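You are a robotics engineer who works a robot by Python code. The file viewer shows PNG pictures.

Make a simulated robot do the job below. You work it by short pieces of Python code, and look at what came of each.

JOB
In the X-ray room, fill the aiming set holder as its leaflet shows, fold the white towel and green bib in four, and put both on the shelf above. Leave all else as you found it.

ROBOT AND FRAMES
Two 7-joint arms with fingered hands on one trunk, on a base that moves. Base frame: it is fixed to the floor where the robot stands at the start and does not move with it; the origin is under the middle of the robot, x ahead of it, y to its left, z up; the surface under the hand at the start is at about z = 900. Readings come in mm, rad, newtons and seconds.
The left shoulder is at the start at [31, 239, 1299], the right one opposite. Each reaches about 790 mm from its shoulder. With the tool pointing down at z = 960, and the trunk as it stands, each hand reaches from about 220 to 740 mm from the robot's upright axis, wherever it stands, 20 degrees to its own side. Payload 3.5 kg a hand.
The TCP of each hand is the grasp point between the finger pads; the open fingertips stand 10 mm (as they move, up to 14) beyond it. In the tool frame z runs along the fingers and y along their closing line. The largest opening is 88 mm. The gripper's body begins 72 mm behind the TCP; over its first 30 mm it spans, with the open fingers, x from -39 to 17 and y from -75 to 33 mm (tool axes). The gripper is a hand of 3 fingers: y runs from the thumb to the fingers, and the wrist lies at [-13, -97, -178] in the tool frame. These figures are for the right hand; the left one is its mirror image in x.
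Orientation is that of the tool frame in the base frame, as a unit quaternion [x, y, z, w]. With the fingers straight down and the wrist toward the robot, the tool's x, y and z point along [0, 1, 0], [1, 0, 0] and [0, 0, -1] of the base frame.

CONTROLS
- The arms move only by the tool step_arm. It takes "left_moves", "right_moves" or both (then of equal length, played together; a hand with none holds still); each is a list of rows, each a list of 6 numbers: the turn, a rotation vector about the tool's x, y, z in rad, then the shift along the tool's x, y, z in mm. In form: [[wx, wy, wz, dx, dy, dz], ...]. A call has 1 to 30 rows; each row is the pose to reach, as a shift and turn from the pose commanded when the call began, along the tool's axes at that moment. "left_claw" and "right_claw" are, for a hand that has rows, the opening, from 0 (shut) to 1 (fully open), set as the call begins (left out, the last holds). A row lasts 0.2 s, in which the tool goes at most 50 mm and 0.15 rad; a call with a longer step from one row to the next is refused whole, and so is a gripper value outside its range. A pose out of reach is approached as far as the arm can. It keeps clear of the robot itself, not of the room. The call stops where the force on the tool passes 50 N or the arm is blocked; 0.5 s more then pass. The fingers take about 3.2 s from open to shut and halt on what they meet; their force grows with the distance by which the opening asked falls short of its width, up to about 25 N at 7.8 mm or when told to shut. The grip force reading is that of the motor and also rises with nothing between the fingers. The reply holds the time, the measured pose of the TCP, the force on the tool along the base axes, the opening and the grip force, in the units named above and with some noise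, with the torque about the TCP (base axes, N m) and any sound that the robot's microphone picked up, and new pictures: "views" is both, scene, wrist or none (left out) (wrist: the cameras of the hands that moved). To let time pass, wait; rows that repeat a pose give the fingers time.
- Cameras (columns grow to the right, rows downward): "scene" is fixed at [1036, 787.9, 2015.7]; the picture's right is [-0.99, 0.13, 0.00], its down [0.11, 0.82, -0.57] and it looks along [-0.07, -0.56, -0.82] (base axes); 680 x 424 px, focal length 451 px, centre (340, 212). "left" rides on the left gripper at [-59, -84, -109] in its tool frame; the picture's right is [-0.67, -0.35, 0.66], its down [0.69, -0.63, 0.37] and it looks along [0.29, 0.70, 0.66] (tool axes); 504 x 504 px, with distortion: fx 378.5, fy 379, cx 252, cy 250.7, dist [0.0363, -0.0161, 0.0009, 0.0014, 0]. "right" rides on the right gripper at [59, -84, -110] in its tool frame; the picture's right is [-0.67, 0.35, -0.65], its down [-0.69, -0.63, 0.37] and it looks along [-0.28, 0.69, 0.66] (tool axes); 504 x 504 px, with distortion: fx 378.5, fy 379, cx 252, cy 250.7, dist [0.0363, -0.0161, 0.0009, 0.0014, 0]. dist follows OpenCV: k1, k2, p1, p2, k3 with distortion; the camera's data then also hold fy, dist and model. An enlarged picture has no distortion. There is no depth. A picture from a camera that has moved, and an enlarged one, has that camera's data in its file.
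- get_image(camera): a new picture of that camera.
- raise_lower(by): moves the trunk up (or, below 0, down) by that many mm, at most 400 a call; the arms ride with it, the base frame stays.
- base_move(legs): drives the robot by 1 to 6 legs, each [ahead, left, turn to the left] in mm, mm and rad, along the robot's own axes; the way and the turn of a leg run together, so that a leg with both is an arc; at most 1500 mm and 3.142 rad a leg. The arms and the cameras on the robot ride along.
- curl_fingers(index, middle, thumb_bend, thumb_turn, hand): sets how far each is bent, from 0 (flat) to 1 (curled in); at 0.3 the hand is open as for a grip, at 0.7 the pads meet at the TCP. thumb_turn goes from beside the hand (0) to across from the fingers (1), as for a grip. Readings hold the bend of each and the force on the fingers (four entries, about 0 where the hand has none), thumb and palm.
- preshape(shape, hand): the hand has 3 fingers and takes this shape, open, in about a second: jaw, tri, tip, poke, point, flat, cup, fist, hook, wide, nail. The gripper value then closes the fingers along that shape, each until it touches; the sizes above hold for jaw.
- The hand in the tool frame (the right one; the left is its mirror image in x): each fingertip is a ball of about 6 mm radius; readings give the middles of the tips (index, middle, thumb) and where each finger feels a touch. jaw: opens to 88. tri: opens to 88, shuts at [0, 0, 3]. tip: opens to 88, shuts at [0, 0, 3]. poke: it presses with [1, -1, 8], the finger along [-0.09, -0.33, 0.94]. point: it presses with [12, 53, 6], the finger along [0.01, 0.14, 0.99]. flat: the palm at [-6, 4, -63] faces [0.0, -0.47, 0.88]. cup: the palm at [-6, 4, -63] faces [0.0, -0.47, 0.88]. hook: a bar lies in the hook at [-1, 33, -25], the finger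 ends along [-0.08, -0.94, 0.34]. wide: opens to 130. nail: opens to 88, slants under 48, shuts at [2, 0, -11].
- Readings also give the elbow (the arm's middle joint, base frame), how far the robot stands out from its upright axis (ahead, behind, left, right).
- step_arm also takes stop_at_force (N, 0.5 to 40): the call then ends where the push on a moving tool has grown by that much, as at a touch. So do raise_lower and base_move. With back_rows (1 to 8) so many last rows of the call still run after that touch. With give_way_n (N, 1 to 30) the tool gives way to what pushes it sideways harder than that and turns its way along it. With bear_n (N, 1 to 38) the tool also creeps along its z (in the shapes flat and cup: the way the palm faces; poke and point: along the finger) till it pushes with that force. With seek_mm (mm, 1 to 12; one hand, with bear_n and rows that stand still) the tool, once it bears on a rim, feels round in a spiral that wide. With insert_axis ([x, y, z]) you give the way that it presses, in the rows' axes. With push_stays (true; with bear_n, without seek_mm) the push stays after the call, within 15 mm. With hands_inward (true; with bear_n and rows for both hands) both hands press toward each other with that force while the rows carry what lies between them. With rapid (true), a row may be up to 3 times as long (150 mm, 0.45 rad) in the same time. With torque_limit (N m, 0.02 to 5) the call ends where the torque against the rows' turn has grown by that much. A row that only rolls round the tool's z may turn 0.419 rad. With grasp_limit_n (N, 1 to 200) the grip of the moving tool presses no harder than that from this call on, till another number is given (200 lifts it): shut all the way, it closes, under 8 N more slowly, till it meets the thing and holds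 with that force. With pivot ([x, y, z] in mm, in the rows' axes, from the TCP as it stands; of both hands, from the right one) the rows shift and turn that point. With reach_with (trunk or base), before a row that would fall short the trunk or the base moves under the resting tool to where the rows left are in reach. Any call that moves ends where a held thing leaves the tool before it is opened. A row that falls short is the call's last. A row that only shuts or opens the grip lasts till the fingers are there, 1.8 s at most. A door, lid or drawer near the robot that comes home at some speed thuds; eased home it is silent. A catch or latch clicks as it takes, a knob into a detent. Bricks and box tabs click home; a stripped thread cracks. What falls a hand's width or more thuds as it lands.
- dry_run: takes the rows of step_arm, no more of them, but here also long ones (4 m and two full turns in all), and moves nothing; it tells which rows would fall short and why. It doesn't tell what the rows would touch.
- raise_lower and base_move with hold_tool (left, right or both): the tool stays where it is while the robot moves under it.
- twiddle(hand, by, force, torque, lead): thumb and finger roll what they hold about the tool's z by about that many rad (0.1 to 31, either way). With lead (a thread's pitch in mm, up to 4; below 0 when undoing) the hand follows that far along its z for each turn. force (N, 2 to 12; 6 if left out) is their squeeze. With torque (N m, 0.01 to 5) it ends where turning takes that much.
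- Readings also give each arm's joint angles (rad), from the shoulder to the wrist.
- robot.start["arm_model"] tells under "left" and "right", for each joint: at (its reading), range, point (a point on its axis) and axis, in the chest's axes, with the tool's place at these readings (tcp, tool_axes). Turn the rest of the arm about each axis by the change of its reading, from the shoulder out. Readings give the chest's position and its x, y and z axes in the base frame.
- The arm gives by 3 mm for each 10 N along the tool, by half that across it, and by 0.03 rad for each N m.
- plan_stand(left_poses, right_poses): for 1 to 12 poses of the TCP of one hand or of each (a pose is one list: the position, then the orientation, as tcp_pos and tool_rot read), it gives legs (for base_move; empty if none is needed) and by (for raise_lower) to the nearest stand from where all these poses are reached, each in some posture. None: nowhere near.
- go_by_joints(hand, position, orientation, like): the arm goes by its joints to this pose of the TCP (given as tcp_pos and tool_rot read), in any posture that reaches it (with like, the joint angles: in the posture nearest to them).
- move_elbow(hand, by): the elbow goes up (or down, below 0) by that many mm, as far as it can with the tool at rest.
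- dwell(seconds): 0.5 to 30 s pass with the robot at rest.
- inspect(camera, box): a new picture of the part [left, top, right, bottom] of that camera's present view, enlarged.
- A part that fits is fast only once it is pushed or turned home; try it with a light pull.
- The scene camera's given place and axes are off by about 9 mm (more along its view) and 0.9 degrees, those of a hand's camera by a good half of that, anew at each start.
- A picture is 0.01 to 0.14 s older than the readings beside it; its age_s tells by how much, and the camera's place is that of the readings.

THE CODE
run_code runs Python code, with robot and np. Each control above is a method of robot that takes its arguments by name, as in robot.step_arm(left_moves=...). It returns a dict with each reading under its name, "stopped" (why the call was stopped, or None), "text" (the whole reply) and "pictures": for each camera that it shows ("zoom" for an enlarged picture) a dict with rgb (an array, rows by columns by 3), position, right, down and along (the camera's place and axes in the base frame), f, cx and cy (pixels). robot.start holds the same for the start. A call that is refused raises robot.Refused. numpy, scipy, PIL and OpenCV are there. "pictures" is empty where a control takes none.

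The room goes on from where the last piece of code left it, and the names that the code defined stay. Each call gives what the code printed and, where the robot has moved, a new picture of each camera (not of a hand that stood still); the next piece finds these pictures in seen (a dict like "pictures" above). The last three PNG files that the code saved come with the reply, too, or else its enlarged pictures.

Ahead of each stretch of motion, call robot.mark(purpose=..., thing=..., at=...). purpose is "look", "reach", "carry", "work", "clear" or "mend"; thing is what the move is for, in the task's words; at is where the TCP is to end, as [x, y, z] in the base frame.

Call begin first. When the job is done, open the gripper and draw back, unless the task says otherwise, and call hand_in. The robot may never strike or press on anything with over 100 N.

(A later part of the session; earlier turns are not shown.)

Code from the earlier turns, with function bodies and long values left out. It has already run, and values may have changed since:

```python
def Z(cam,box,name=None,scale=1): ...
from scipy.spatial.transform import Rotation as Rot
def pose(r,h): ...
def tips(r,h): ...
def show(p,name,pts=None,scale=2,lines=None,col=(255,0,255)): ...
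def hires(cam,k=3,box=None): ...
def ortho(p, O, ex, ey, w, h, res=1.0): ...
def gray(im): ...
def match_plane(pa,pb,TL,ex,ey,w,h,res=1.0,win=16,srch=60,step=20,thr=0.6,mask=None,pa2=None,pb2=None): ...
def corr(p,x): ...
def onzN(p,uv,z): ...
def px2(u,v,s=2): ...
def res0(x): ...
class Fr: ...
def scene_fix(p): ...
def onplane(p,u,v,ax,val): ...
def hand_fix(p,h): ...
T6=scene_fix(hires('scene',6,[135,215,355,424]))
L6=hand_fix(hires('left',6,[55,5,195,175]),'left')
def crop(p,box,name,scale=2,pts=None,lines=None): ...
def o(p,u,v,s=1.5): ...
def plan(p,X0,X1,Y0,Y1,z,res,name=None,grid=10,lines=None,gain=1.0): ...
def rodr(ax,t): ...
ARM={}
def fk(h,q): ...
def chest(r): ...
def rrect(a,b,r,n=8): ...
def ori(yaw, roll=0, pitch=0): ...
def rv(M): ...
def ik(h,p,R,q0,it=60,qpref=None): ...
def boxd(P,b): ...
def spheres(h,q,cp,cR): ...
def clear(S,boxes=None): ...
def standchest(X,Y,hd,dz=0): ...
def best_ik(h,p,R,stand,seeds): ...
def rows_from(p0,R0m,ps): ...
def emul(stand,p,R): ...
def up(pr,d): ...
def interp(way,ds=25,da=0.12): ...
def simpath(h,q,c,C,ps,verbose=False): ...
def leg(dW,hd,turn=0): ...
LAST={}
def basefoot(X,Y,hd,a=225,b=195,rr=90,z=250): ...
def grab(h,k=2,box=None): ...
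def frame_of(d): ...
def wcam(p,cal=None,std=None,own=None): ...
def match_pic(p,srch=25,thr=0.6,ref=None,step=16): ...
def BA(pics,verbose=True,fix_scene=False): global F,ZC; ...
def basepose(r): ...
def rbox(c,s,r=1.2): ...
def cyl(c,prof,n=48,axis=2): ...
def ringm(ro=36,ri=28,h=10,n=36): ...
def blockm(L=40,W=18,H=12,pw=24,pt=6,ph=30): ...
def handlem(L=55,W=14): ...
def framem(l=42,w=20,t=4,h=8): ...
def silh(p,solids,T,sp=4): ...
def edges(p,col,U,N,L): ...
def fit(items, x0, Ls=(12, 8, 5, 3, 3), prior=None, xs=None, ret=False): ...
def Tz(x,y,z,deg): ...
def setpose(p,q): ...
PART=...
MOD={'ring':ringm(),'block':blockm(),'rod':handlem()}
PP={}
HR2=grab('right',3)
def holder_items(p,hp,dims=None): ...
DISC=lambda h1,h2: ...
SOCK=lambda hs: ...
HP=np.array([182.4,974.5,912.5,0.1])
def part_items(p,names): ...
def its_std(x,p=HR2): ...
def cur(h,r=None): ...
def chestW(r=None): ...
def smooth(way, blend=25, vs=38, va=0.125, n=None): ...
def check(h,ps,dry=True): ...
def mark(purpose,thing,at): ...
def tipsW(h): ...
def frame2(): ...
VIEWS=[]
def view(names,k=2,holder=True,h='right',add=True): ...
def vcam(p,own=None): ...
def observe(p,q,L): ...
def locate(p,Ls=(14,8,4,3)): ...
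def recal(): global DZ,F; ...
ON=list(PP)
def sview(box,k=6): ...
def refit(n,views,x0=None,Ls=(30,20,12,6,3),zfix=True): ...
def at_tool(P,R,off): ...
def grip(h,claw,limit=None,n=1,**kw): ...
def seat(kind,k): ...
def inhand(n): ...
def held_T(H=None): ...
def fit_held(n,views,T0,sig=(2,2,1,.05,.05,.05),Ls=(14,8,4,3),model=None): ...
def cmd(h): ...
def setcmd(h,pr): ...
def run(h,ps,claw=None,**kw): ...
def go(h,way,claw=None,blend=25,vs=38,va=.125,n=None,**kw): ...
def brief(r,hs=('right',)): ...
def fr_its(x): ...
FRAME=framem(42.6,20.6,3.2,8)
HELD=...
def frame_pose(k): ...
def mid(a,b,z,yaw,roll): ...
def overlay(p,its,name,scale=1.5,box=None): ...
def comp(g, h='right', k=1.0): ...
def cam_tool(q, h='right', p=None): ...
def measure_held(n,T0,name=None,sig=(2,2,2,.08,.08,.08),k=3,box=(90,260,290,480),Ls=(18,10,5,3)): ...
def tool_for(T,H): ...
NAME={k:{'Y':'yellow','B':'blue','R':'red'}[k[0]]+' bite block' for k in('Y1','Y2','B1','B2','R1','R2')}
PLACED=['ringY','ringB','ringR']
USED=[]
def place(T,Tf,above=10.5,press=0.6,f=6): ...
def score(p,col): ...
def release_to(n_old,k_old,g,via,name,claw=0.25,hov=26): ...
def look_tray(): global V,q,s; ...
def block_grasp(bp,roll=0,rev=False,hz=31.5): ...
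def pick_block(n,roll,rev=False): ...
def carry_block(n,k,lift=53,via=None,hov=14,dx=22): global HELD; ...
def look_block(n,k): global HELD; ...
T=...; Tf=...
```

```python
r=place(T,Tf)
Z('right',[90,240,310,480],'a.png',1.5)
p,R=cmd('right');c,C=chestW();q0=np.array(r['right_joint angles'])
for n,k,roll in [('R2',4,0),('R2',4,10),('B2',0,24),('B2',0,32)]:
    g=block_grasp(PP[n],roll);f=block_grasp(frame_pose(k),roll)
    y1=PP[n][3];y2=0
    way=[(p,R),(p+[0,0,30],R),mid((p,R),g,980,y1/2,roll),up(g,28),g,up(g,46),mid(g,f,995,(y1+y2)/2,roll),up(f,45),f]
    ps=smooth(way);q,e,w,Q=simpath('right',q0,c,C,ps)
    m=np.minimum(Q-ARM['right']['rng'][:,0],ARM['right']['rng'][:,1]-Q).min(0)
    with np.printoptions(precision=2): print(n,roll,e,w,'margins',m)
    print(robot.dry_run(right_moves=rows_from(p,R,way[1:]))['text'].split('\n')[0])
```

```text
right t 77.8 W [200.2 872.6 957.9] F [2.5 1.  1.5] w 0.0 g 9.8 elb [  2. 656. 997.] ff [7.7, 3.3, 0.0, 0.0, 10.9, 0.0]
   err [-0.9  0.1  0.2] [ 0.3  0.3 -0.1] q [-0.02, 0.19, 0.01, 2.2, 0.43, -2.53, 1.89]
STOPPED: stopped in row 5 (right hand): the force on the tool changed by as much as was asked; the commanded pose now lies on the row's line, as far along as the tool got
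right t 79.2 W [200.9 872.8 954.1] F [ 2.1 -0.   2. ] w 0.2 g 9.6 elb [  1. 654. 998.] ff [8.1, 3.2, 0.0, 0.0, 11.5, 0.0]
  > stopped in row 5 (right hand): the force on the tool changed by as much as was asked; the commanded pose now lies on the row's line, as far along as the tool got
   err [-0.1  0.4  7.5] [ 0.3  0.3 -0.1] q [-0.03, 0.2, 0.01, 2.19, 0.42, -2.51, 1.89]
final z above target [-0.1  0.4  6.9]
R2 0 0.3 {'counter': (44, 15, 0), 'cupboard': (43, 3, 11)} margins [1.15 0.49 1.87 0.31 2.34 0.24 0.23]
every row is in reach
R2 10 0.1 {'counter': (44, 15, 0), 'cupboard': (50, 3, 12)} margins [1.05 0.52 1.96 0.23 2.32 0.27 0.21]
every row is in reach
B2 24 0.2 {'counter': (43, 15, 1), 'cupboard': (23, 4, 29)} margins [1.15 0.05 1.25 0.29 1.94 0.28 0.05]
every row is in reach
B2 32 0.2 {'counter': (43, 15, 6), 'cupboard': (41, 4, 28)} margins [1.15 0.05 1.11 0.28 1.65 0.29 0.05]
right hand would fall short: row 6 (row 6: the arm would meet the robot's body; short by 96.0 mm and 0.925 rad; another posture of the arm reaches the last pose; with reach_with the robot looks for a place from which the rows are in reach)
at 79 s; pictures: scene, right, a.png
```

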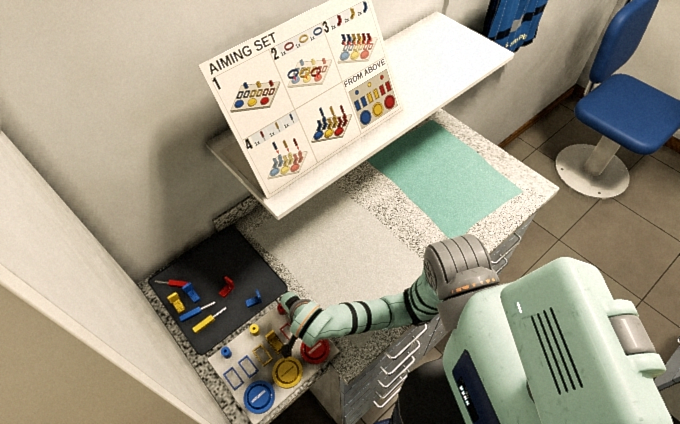

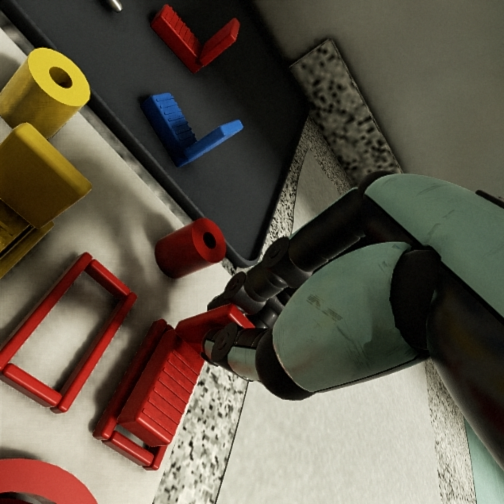

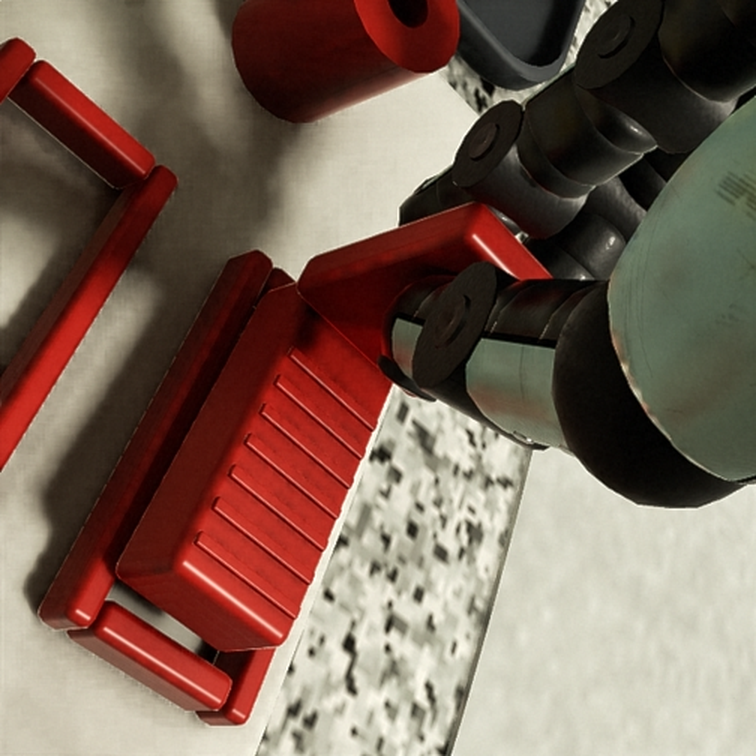

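```python
T,Tf=look_block('R1',5)
p=hires('right',4,(80,270,260,490));p['tool']=pose(LAST['r'],'right');q=vcam(p)
overlay(q,[(None,'r',FRAME,Tz(*frame_pose(5))),(None,'r',MOD['block'],held_T())],'c.png',1.5)
```

```text
locate n 791 med 0.52 true-told TCP [0.3 0.2 0.4] rot [-0.2  0.  -0. ]
held R1 shift [-0.8  1.4  1. ] rot [-0.7  0.8 -2.7] ([260], 0.31)
block [182.6 871.5 919.6] target [182.6 869.6 912.5] rot [-0.5  1.1 -2.5]
at 79 s; pictures: b.png, a.png, c.png
```

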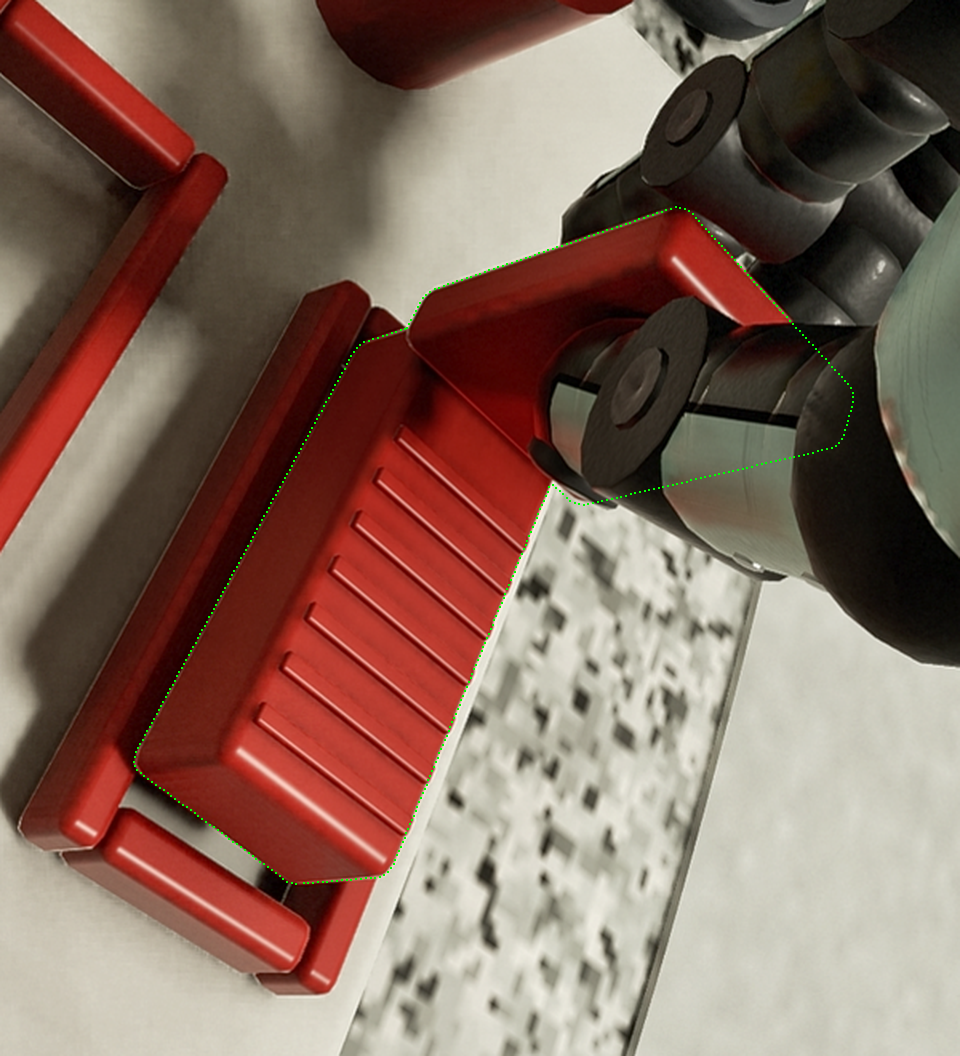

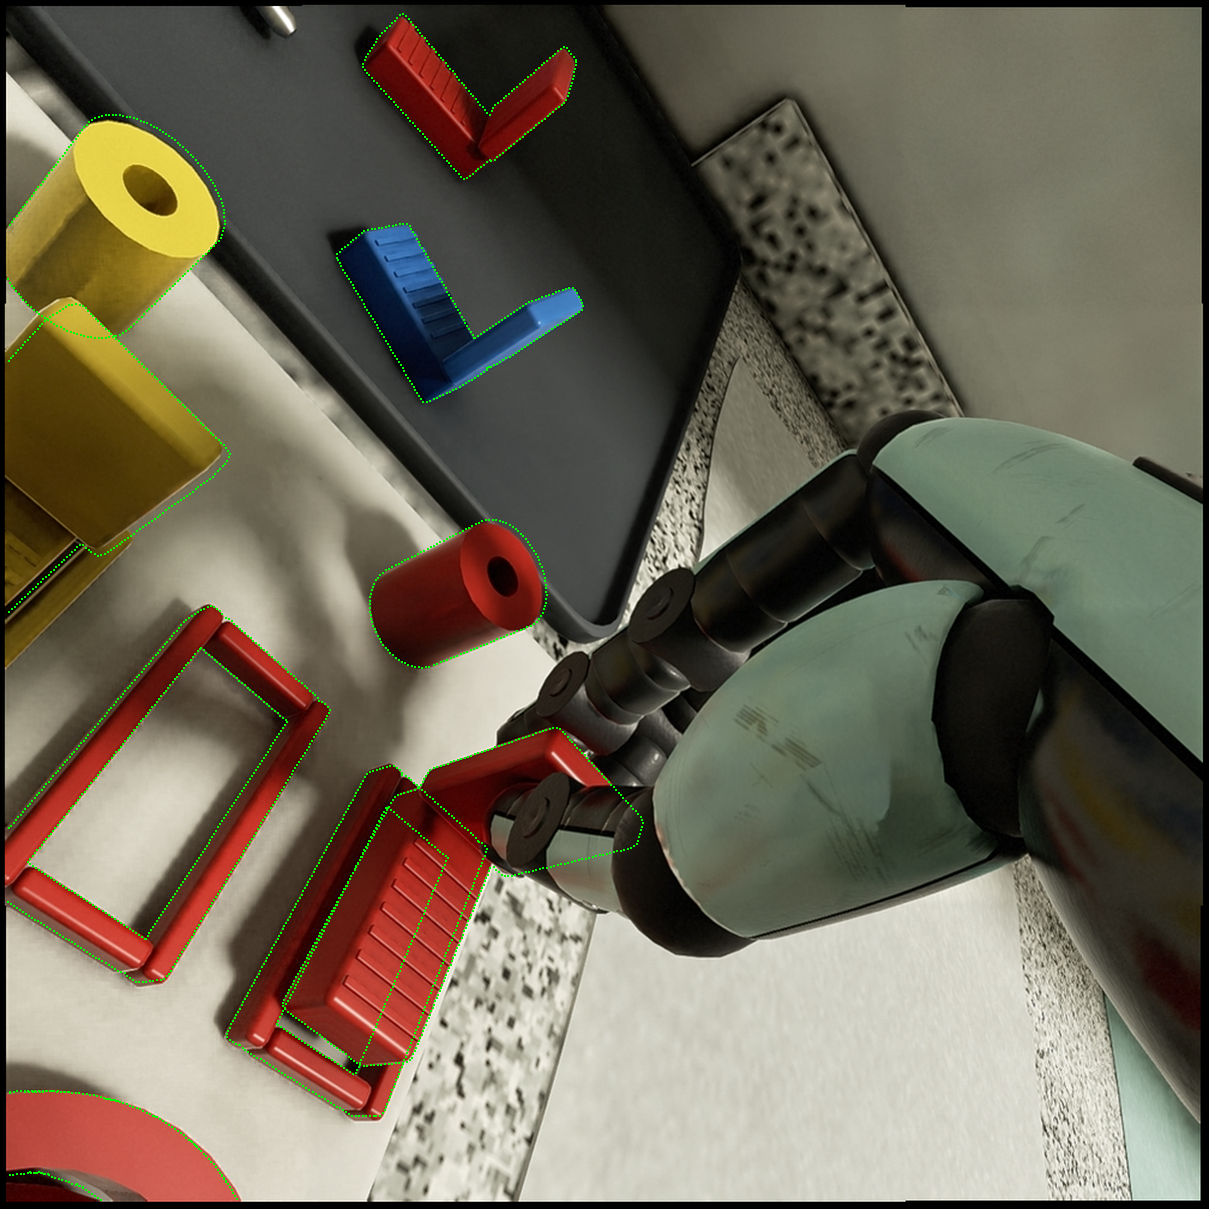

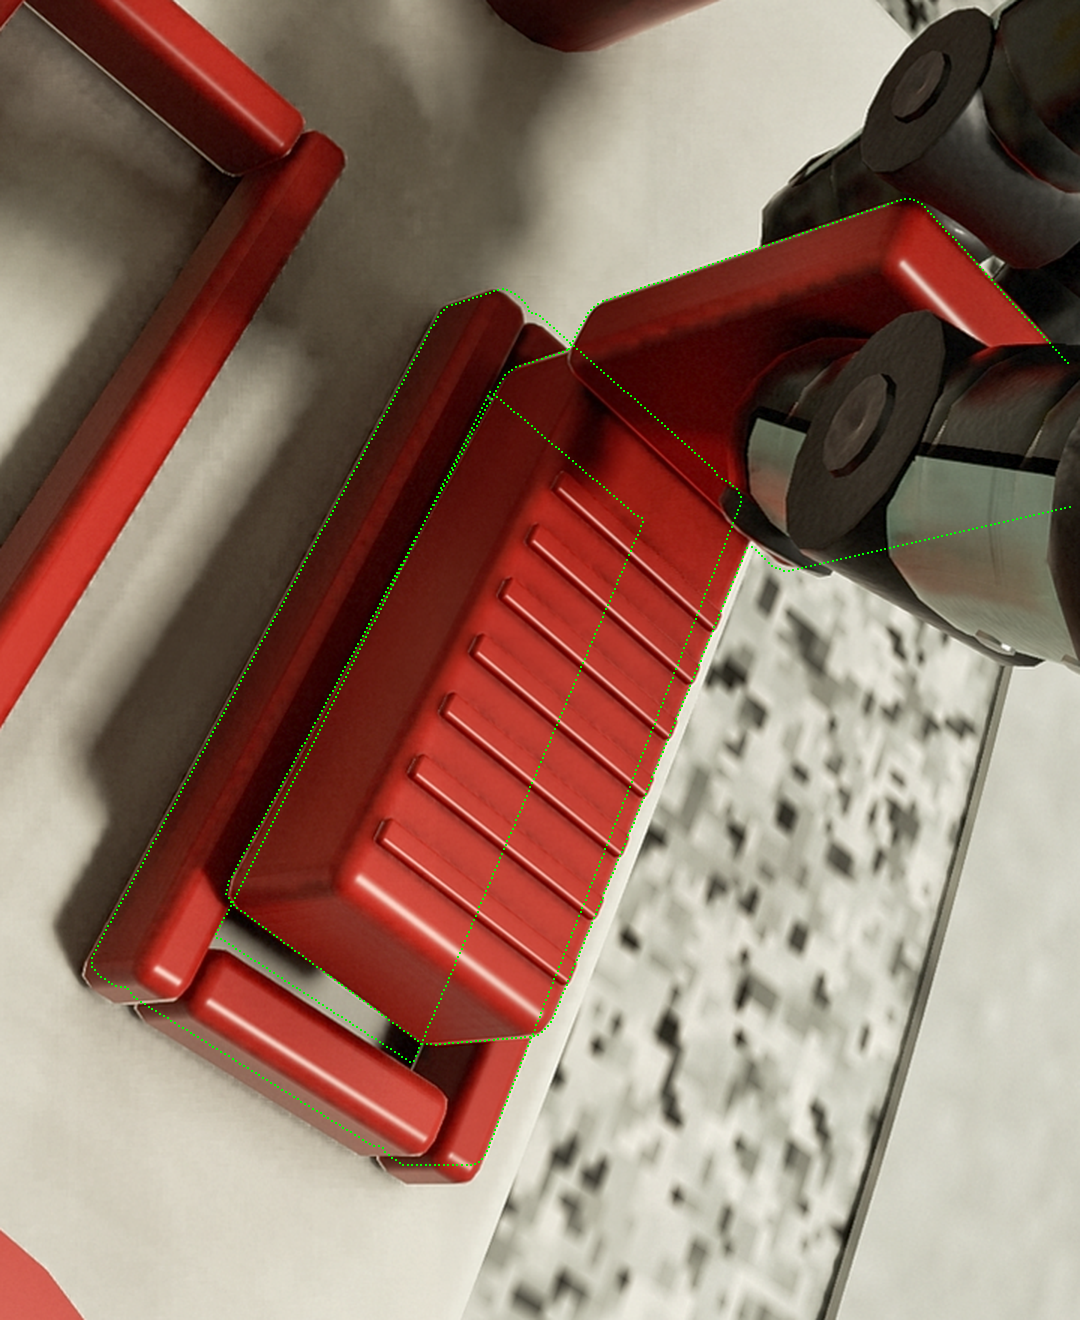

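```python
Vn=view(ON,k=3,add=False)
hv=[Vn,VIEWS[2],HR2]
skip=[{0,4,8,7,11},{4,6,7},set()]
trays=[part_items(None,['R2','B2']),[],HR2['its'][12:]]
def hmodel(x):
    hp=x[:4];pit,xd,xs_,hs,l,w,t_,hf,rs=x[4:13];Rm,t=Tz(*hp);out=[];FRm=framem(l,w,t_,hf)
    return hp,pit,xd,xs_,hs,FRm,rs
# parametrised surface points: re-make the silhouette points from scaled dims by finite differences of the edge offsets
def hitems(x,p):
    hp,pit,xd,xs_,hs,FRm,rs=hmodel(x);Rm,t=Tz(*hp);out=[]
    for k,col in enumerate('byr'):
        y=(1-k)*pit
        out.append((p,col,DISC(6,12),(Rm,t+Rm@[xd,y,0])))
        out.append((p,col,[cyl([0,0,0],[(rs,0),(rs,27.5)],32)],(Rm,t+Rm@[xs_,y,hs-27.5])))
        for s_ in(1,-1): out.append((p,col,FRm,(Rm,t+Rm@[0,y+s_*pit/4,0])))
    return out
for dims in [(42.6,20.6,3.2,8,11),(42,20,3.5,8,10.8),(43,21,3,8,10.8),(42,20,3,8,10.8),(42.4,20.4,3,8,10.5),(43,21,3,7,10.8)]:
    def its(y):
        x=np.r_[y[:8],dims];out=hitems(x,T6)+hitems(x,L6)
        for k,p in enumerate(hv):
            q=vcam(p,y[8+6*k:14+6*k]);out+=[i for j,i in enumerate(hitems(x,q)) if j not in skip[k] and (i[3][1]-q['position'])@q['along']>.6*np.linalg.norm(i[3][1]-q['position'])]+[(q,)+i[1:] for i in trays[k]]
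        return out
    y0=np.r_[HP,83.9,-74.5,59.3,27.5,np.zeros(18)];sg=np.r_[2,2,2,1,1,1,1,.3,([.25]*3+[.001]*3)*3]
    y,info=fit(its,y0,Ls=(6,4),prior=lambda y:(y-y0)/sg,xs=sg)
    e=[]
    for p,col,sol,T_ in its(y):
        P,N,U=silh(p,sol,T_)
        if len(P): off,ok=edges(p,col,U,N,4);e+=list(off[ok])
    with np.printoptions(precision=2): print(dims,y[:8],y[8:].reshape(3,6)[:,:3].ravel(),np.mean(np.abs(e)).round(3),np.mean(e).round(2))
```

```text
(42.6, 20.6, 3.2, 8, 11) [182.85 974.33 911.83   0.11  83.98 -74.78  58.92  27.92] [-0.41 -0.07  0.74 -2.73  2.16  0.38 -0.16  0.53  0.7 ] 0.87 -0.32
(42, 20, 3.5, 8, 10.8) [182.73 974.35 911.77   0.05  83.9  -74.63  59.09  27.42] [-0.83  0.82  1.73 -2.84  1.95  0.71 -0.61  0.72  1.14] 0.97 -0.44
(43, 21, 3, 8, 10.8) [182.98 974.3  911.64   0.12  84.05 -74.87  58.74  27.77] [ 0.08 -0.57  0.22 -2.78  2.34  0.36 -0.28  0.67  0.63] 0.953 -0.3
(42, 20, 3, 8, 10.8) [183.1  974.44 911.73   0.13  84.03 -74.82  58.55  27.44] [-0.09 -0.41 -0.11 -1.45  1.37  0.62 -0.21  0.97  1.34] 1.159 -0.22
(42.4, 20.4, 3, 8, 10.5) [182.93 974.27 911.85   0.03  83.99 -74.73  58.79  27.02] [-0.33 -0.14  0.77 -1.1   1.55  0.58 -0.25  1.03  1.36] 1.069 -0.19
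(43, 21, 3, 7, 10.8) [183.04 974.33 912.55   0.12  84.05 -75.1   58.67  26.8 ] [ 0.22 -0.6   0.27 -1.08  1.63 -0.11 -0.02  0.5   0.91] 0.96 -0.21
at 79 s; pictures: 390_zoom.png, 391_zoom.png, 392_zoom.png
```

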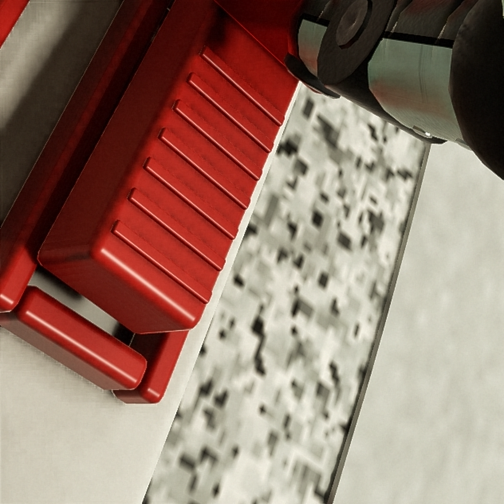

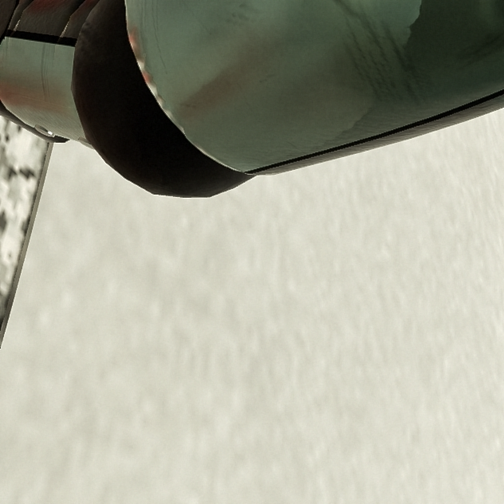

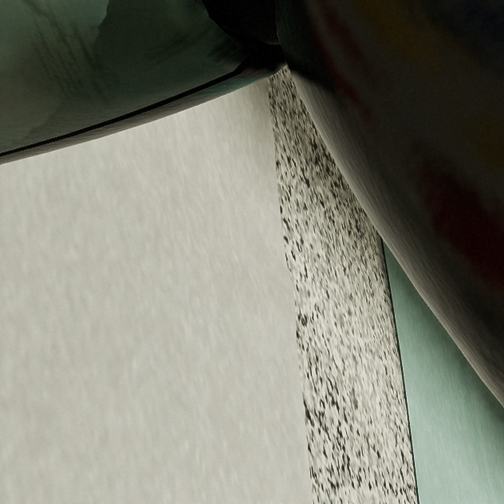

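```python
HP=np.array([182.85,974.35,911.8,0.1]);HD=np.array([84,-74.8,58.9,6,12,27.7,8]);SOCK=lambda hs:[cyl([0,0,0],[(10.9,0),(10.9,hs)],32)]
for k,n in enumerate(['ringB','ringY','ringR']): PP[n]=np.r_[seat('disc',k),0]
PP['Y2']=frame_pose(3)
def look_block(n,k):
    global HELD
    V=view(ON,add=False)
    fk_=[2,3,6,7,10,11];used=[fk_[j] for j in USED]
    V['its']=[i for j,i in enumerate(V['its']) if j not in [0,4,8]+used]
    q,d=locate(V)
    H0=HELD;HELD=measure_held(n,held_T(),'b.png',sig=(2,2,2,.1,.1,.1),Ls=(14,8,5,3))
    pt,Rt=cam_tool(q,p=V);T=(Rt@HELD[0],pt+Rt@HELD[1]);Tf=Tz(*frame_pose(k))
    print('block',T[1],'target',Tf[1],'rot',np.degrees(rv(T[0]@Tf[0].T)))
    overlay(q,V['its']+[(None,PART[n][0],MOD['block'],T)],'a.png',1.2);return T,Tf
T,Tf=look_block('R1',5)
```

```text
locate n 713 med 0.61 true-told TCP [ 0.6 -0.1  0. ] rot [0.2 0.2 0. ]
held R1 shift [-0.  0.  0.] rot [ 0.  0. -0.] ([258], 0.32)
block [182.8 871.4 919.3] target [183.  869.4 911.8] rot [-0.   1.3 -2.5]
at 79 s; pictures: b.png, a.png
```

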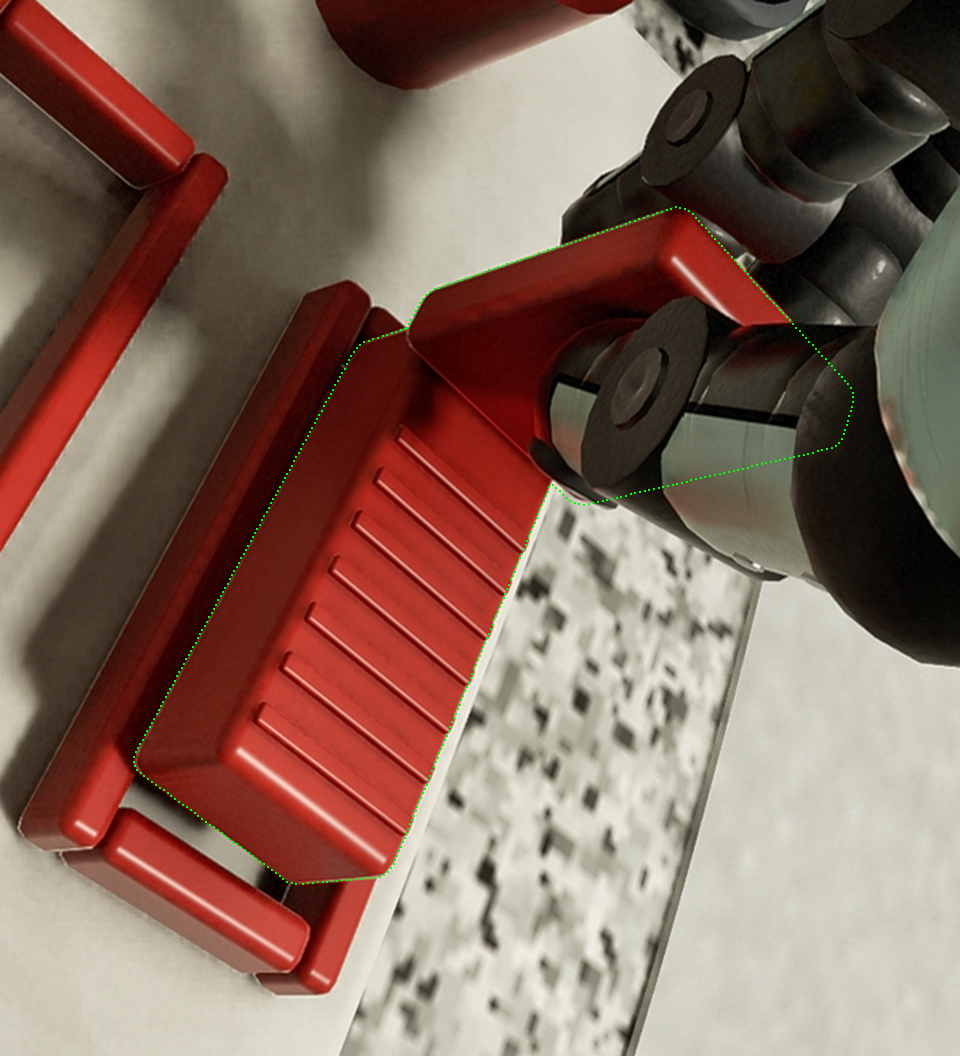

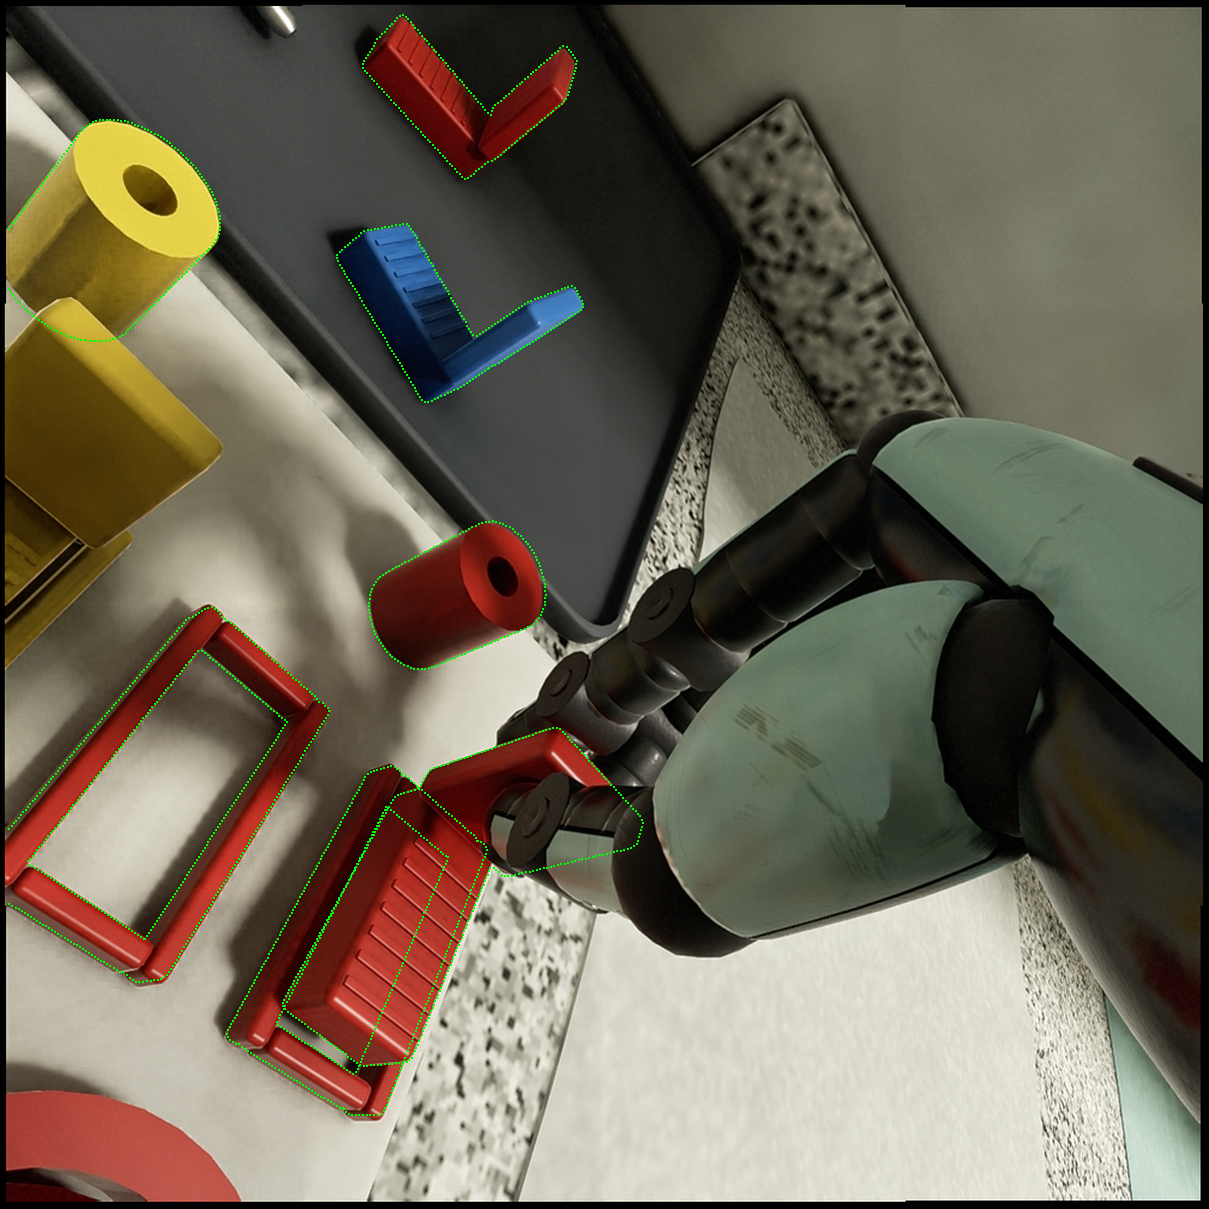

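```python
def align(T,Tf,above=10):
    pc,Rc=cmd('right');dR=Tf[0]@T[0].T
    R=dR@Rc;p=Tf[1]+dR@(pc-T[1]);go('right',[(p+[0,0,above],R)],vs=8,va=.06,n=3)
def lower(T,Tf,press=.4,f=6):
    pc,Rc=cmd('right');dR=Tf[0]@T[0].T
    R=dR@Rc;p=Tf[1]+dR@(pc-T[1]);h=(T[1]-Tf[1])[2]
    ps=[(p+[0,0,max(h-1,9)],R)]*2+[(p+[0,0,z],R) for z in (7,3.5,0.5,-press)]
    r=run('right',ps,stop_at_force=f);print('final above target',cur('right')[0]-p);return r
mark('mend',NAME['R1'],cur('right')[0]+[0,-1,-7])
align(T,Tf,9.8);T,Tf=look_block('R1',5)
e=T[1]-Tf[1]
if np.abs(e[:2]).max()<1.5:
    r=lower(T,Tf);Z('right',[90,240,310,480],'c.png',1.5)
```

```text
right t 80.3 W [200.4 871.  956.2] F [2.5 0.9 0.3] w 0.9 g 10.0 elb [  7. 644. 999.] ff [8.3, 1.9, 0.0, 0.0, 10.2, 0.0]
   err [ 0.1 -0.5 -0.6] [-0.5  0.1 -0. ] q [-0.05, 0.23, -0.02, 2.21, 0.42, -2.48, 1.88]
locate n 780 med 0.62 true-told TCP [ 0.5 -0.1 -0.2] rot [-0.2 -0.1  0.1]
held R1 shift [ 0.3 -0.3 -0.1] rot [-1.7 -0.3 -5.8] ([267], 0.26)
block [183.4 868.  920.7] target [183.  869.4 911.8] rot [-2.6 -0.5 -5.8]
STOPPED: stopped in row 6 (right hand): the force on the tool changed by as much as was asked; the commanded pose now lies on the row's line, as far along as the tool got
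right t 81.9 W [200.  873.  953.1] F [ 3.3 -0.4  3.6] w 1.4 g 9.5 elb [  21.  618. 1006.] ff [8.8, 2.5, 0.1, 0.1, 10.5, 0.1]
  > stopped in row 6 (right hand): the force on the tool changed by as much as was asked; the commanded pose now lies on the row's line, as far along as the tool got
   err [0.1 0.1 5.6] [-0.3 -0.1 -0.1] q [-0.1, 0.31, -0.05, 2.25, 0.45, -2.36, 1.83]
final above target [0.1 0.1 5.2]
at 82 s; pictures: scene, right, b.png, a.png, c.png
```

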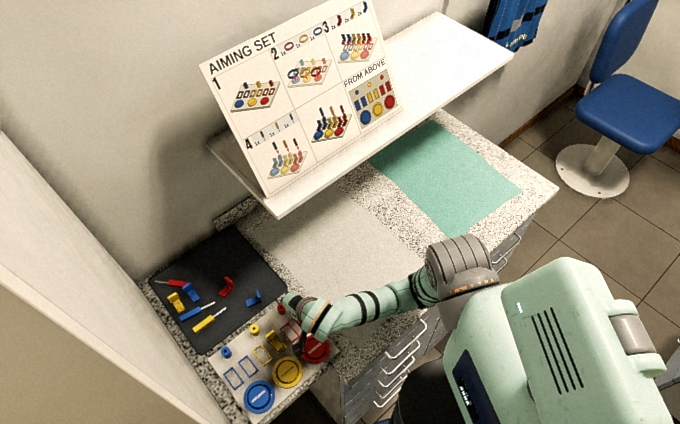

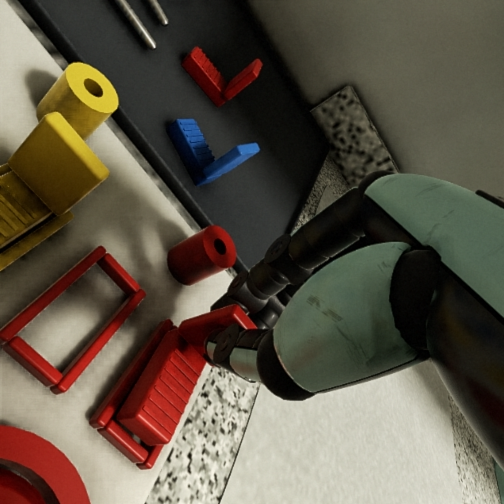

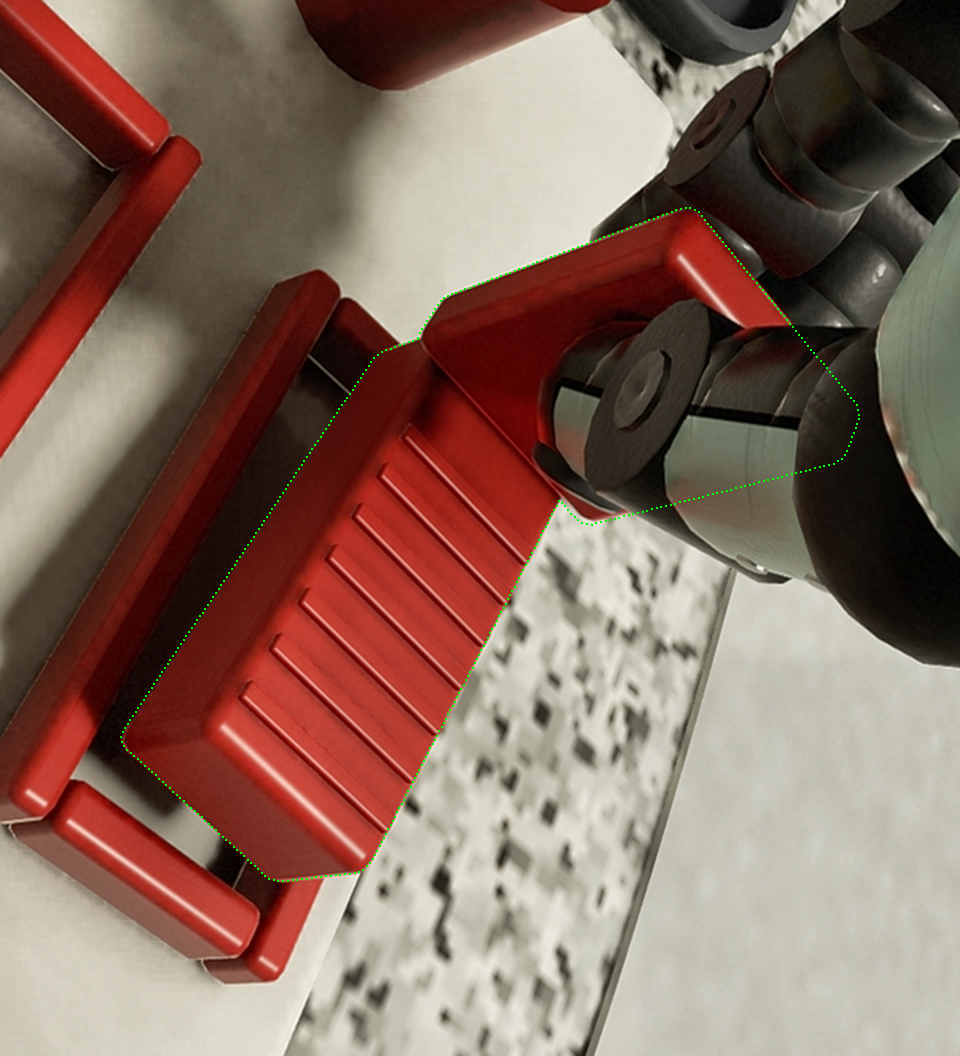

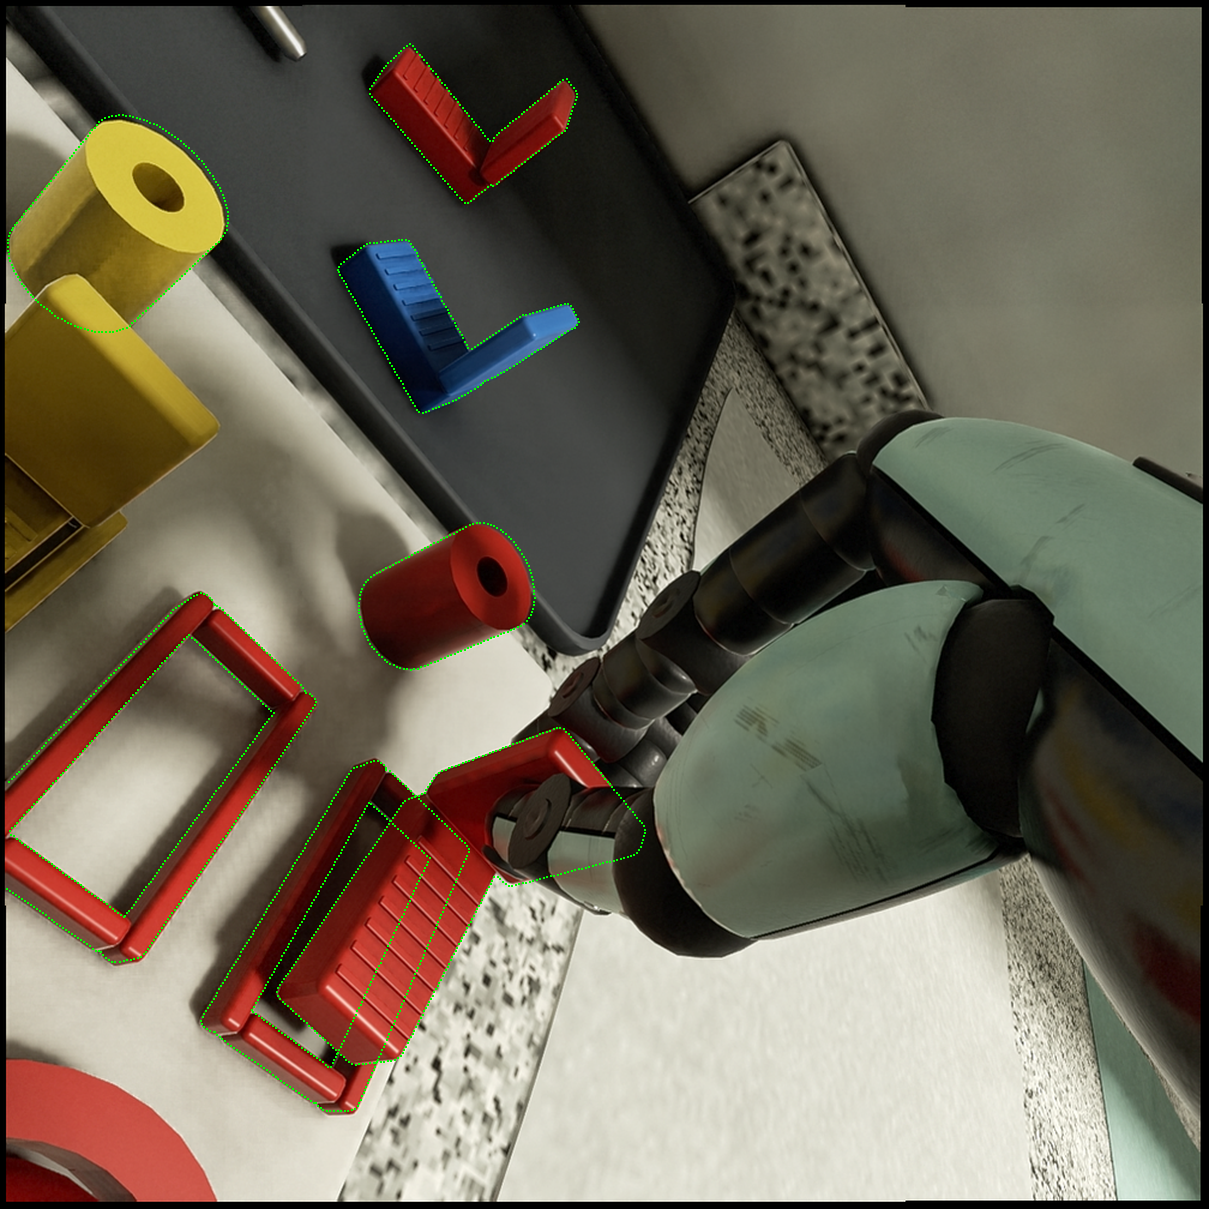

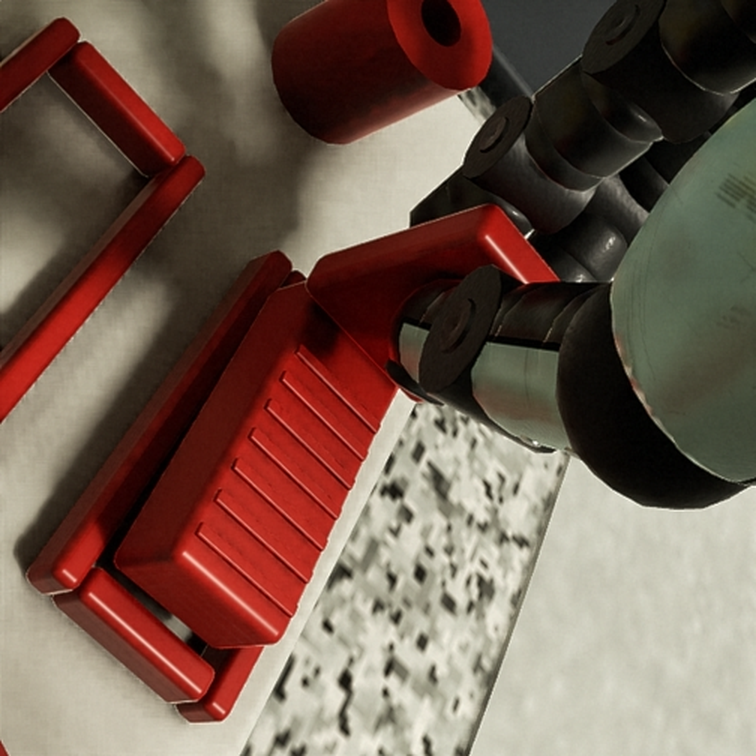

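```python
print(r['right_fingertips'],r['right_touch'],r['right_bend'])
T,Tf=look_block('R1',5)
def corners(T,Tf):
    c=np.array([[20,9,0],[20,-9,0],[-20,9,0],[-20,-9,0.]]);print('corners in frame',(c@T[0].T+T[1]-Tf[1])@Tf[0])
corners(T,Tf)
```

```text
[[5.0, 5.7, 3.8], [-9.2, 6.4, 2.6], [0.4, -7.9, 2.4]] [[4.2, 1.5, 4.4], [-9.0, 0.5, 1.8], [-0.2, -4.0, 3.0]] [0.68, 0.7, 0.68, 1.0]
locate n 766 med 0.63 true-told TCP [ 0.5 -0.2 -0.4] rot [-0.1 -0.1  0.1]
held R1 shift [-0.2  0.9  1.1] rot [2.8 0.1 3.2] ([252], 0.28)
block [182.8 870.8 918.5] target [183.  869.4 911.8] rot [3.1 0.1 3.1]
corners in frame [[ 19.3  11.5   7.2]
 [ 20.2  -6.4   6.2]
 [-20.7   9.4   7.1]
 [-19.7  -8.6   6.2]]
at 82 s; pictures: b.png, a.png
```

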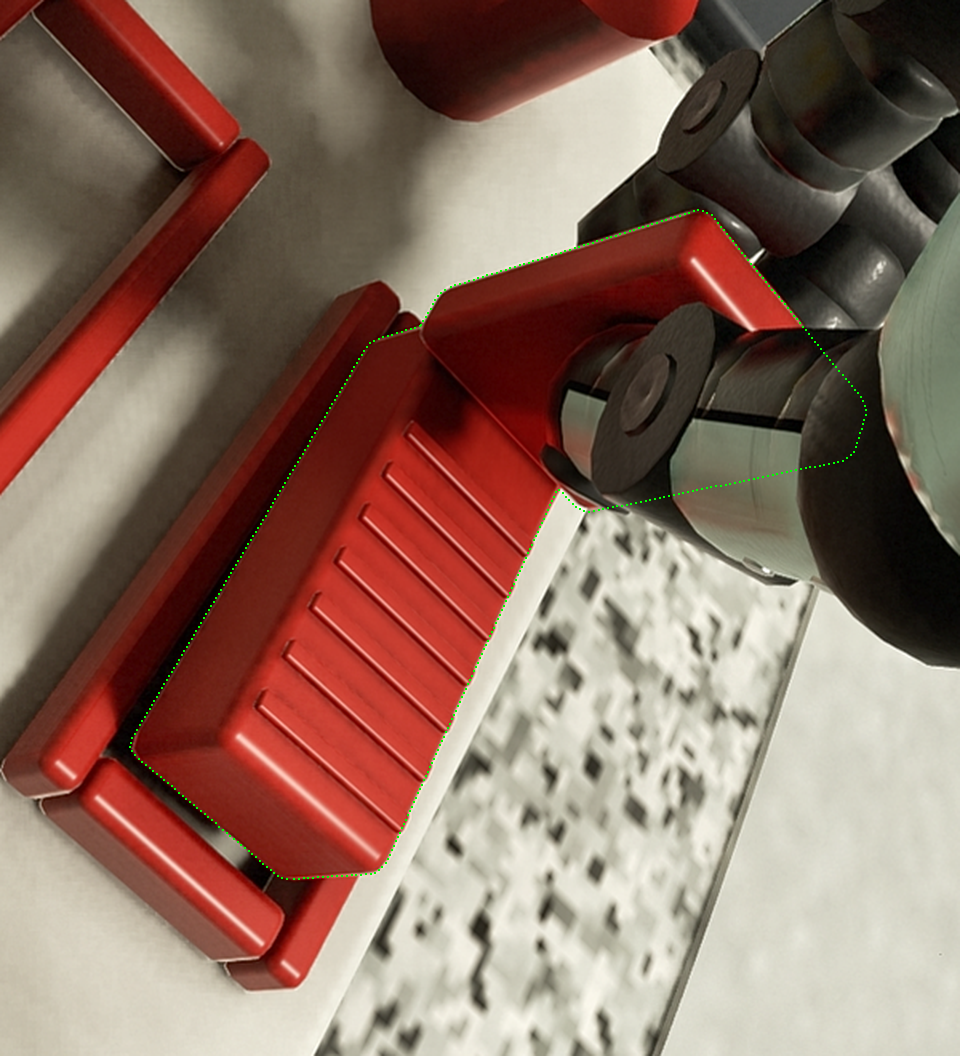

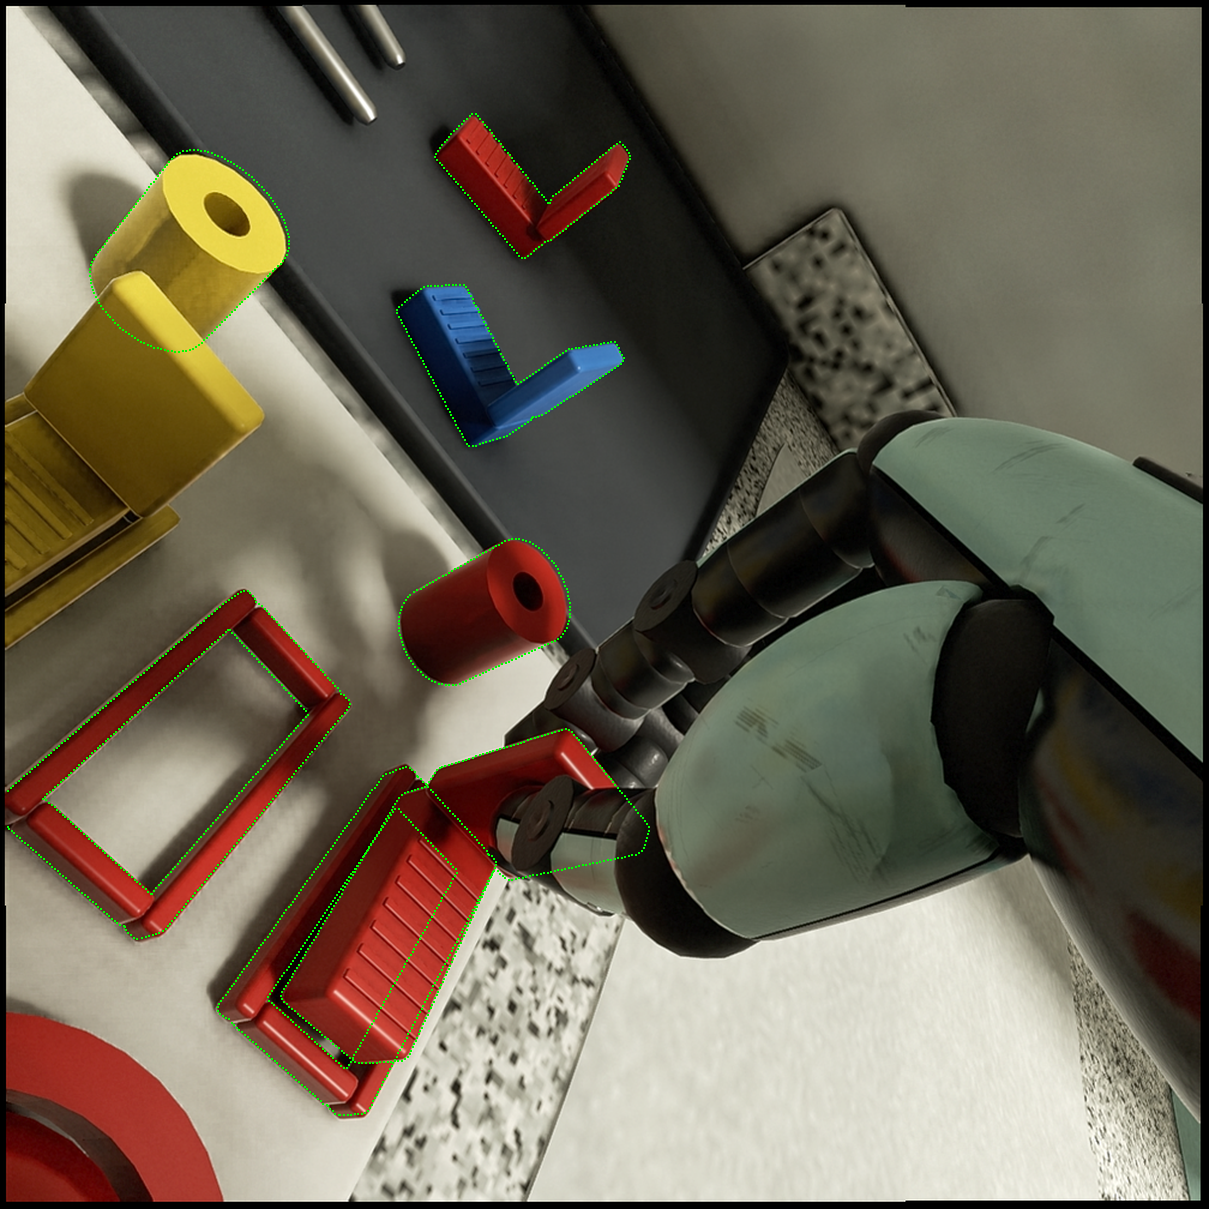

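```python
pc,Rc=cur('right');dR=Rot.from_rotvec(0.7*rv(Tf[0]@T[0].T)).as_matrix()
R=dR@Rc;p=Tf[1]+dR@(pc-T[1])+[0.2,-0.6,0];print(p-pc)
ps=[((pc+p+[0,0,6.7])/2,Rot.from_rotvec(.5*rv(dR)).as_matrix()@Rc),(p+[0,0,6.6],R),(p+[0,0,6.0],R),(p+[0,0,4],R),(p+[0,0,2],R),(p+[0,0,0],R),(p+[0,0,-.4],R)]
r=run('right',ps,stop_at_force=6);print(cur('right')[0]-p)
Z('right',[90,240,310,480],'c.png',1.5)
```

```text
[ 0.5 -1.4 -6.7]
STOPPED: stopped in row 6 (right hand): the force on the tool changed by as much as was asked; the commanded pose now lies on the row's line, as far along as the tool got
right t 83.6 W [200.6 872.2 952.7] F [ 1.9 -0.7  4.1] w 1.4 g 10.0 elb [  15.  630. 1003.] ff [8.2, 2.6, 0.0, 0.0, 11.1, 0.0]
  > stopped in row 6 (right hand): the force on the tool changed by as much as was asked; the commanded pose now lies on the row's line, as far along as the tool got
   err [0.2 0.6 6.7] [ 0.2 -0.1  0.2] q [-0.08, 0.28, -0.04, 2.22, 0.43, -2.41, 1.83]
[0.2 0.6 6.3]
at 84 s; pictures: scene, c.png
```

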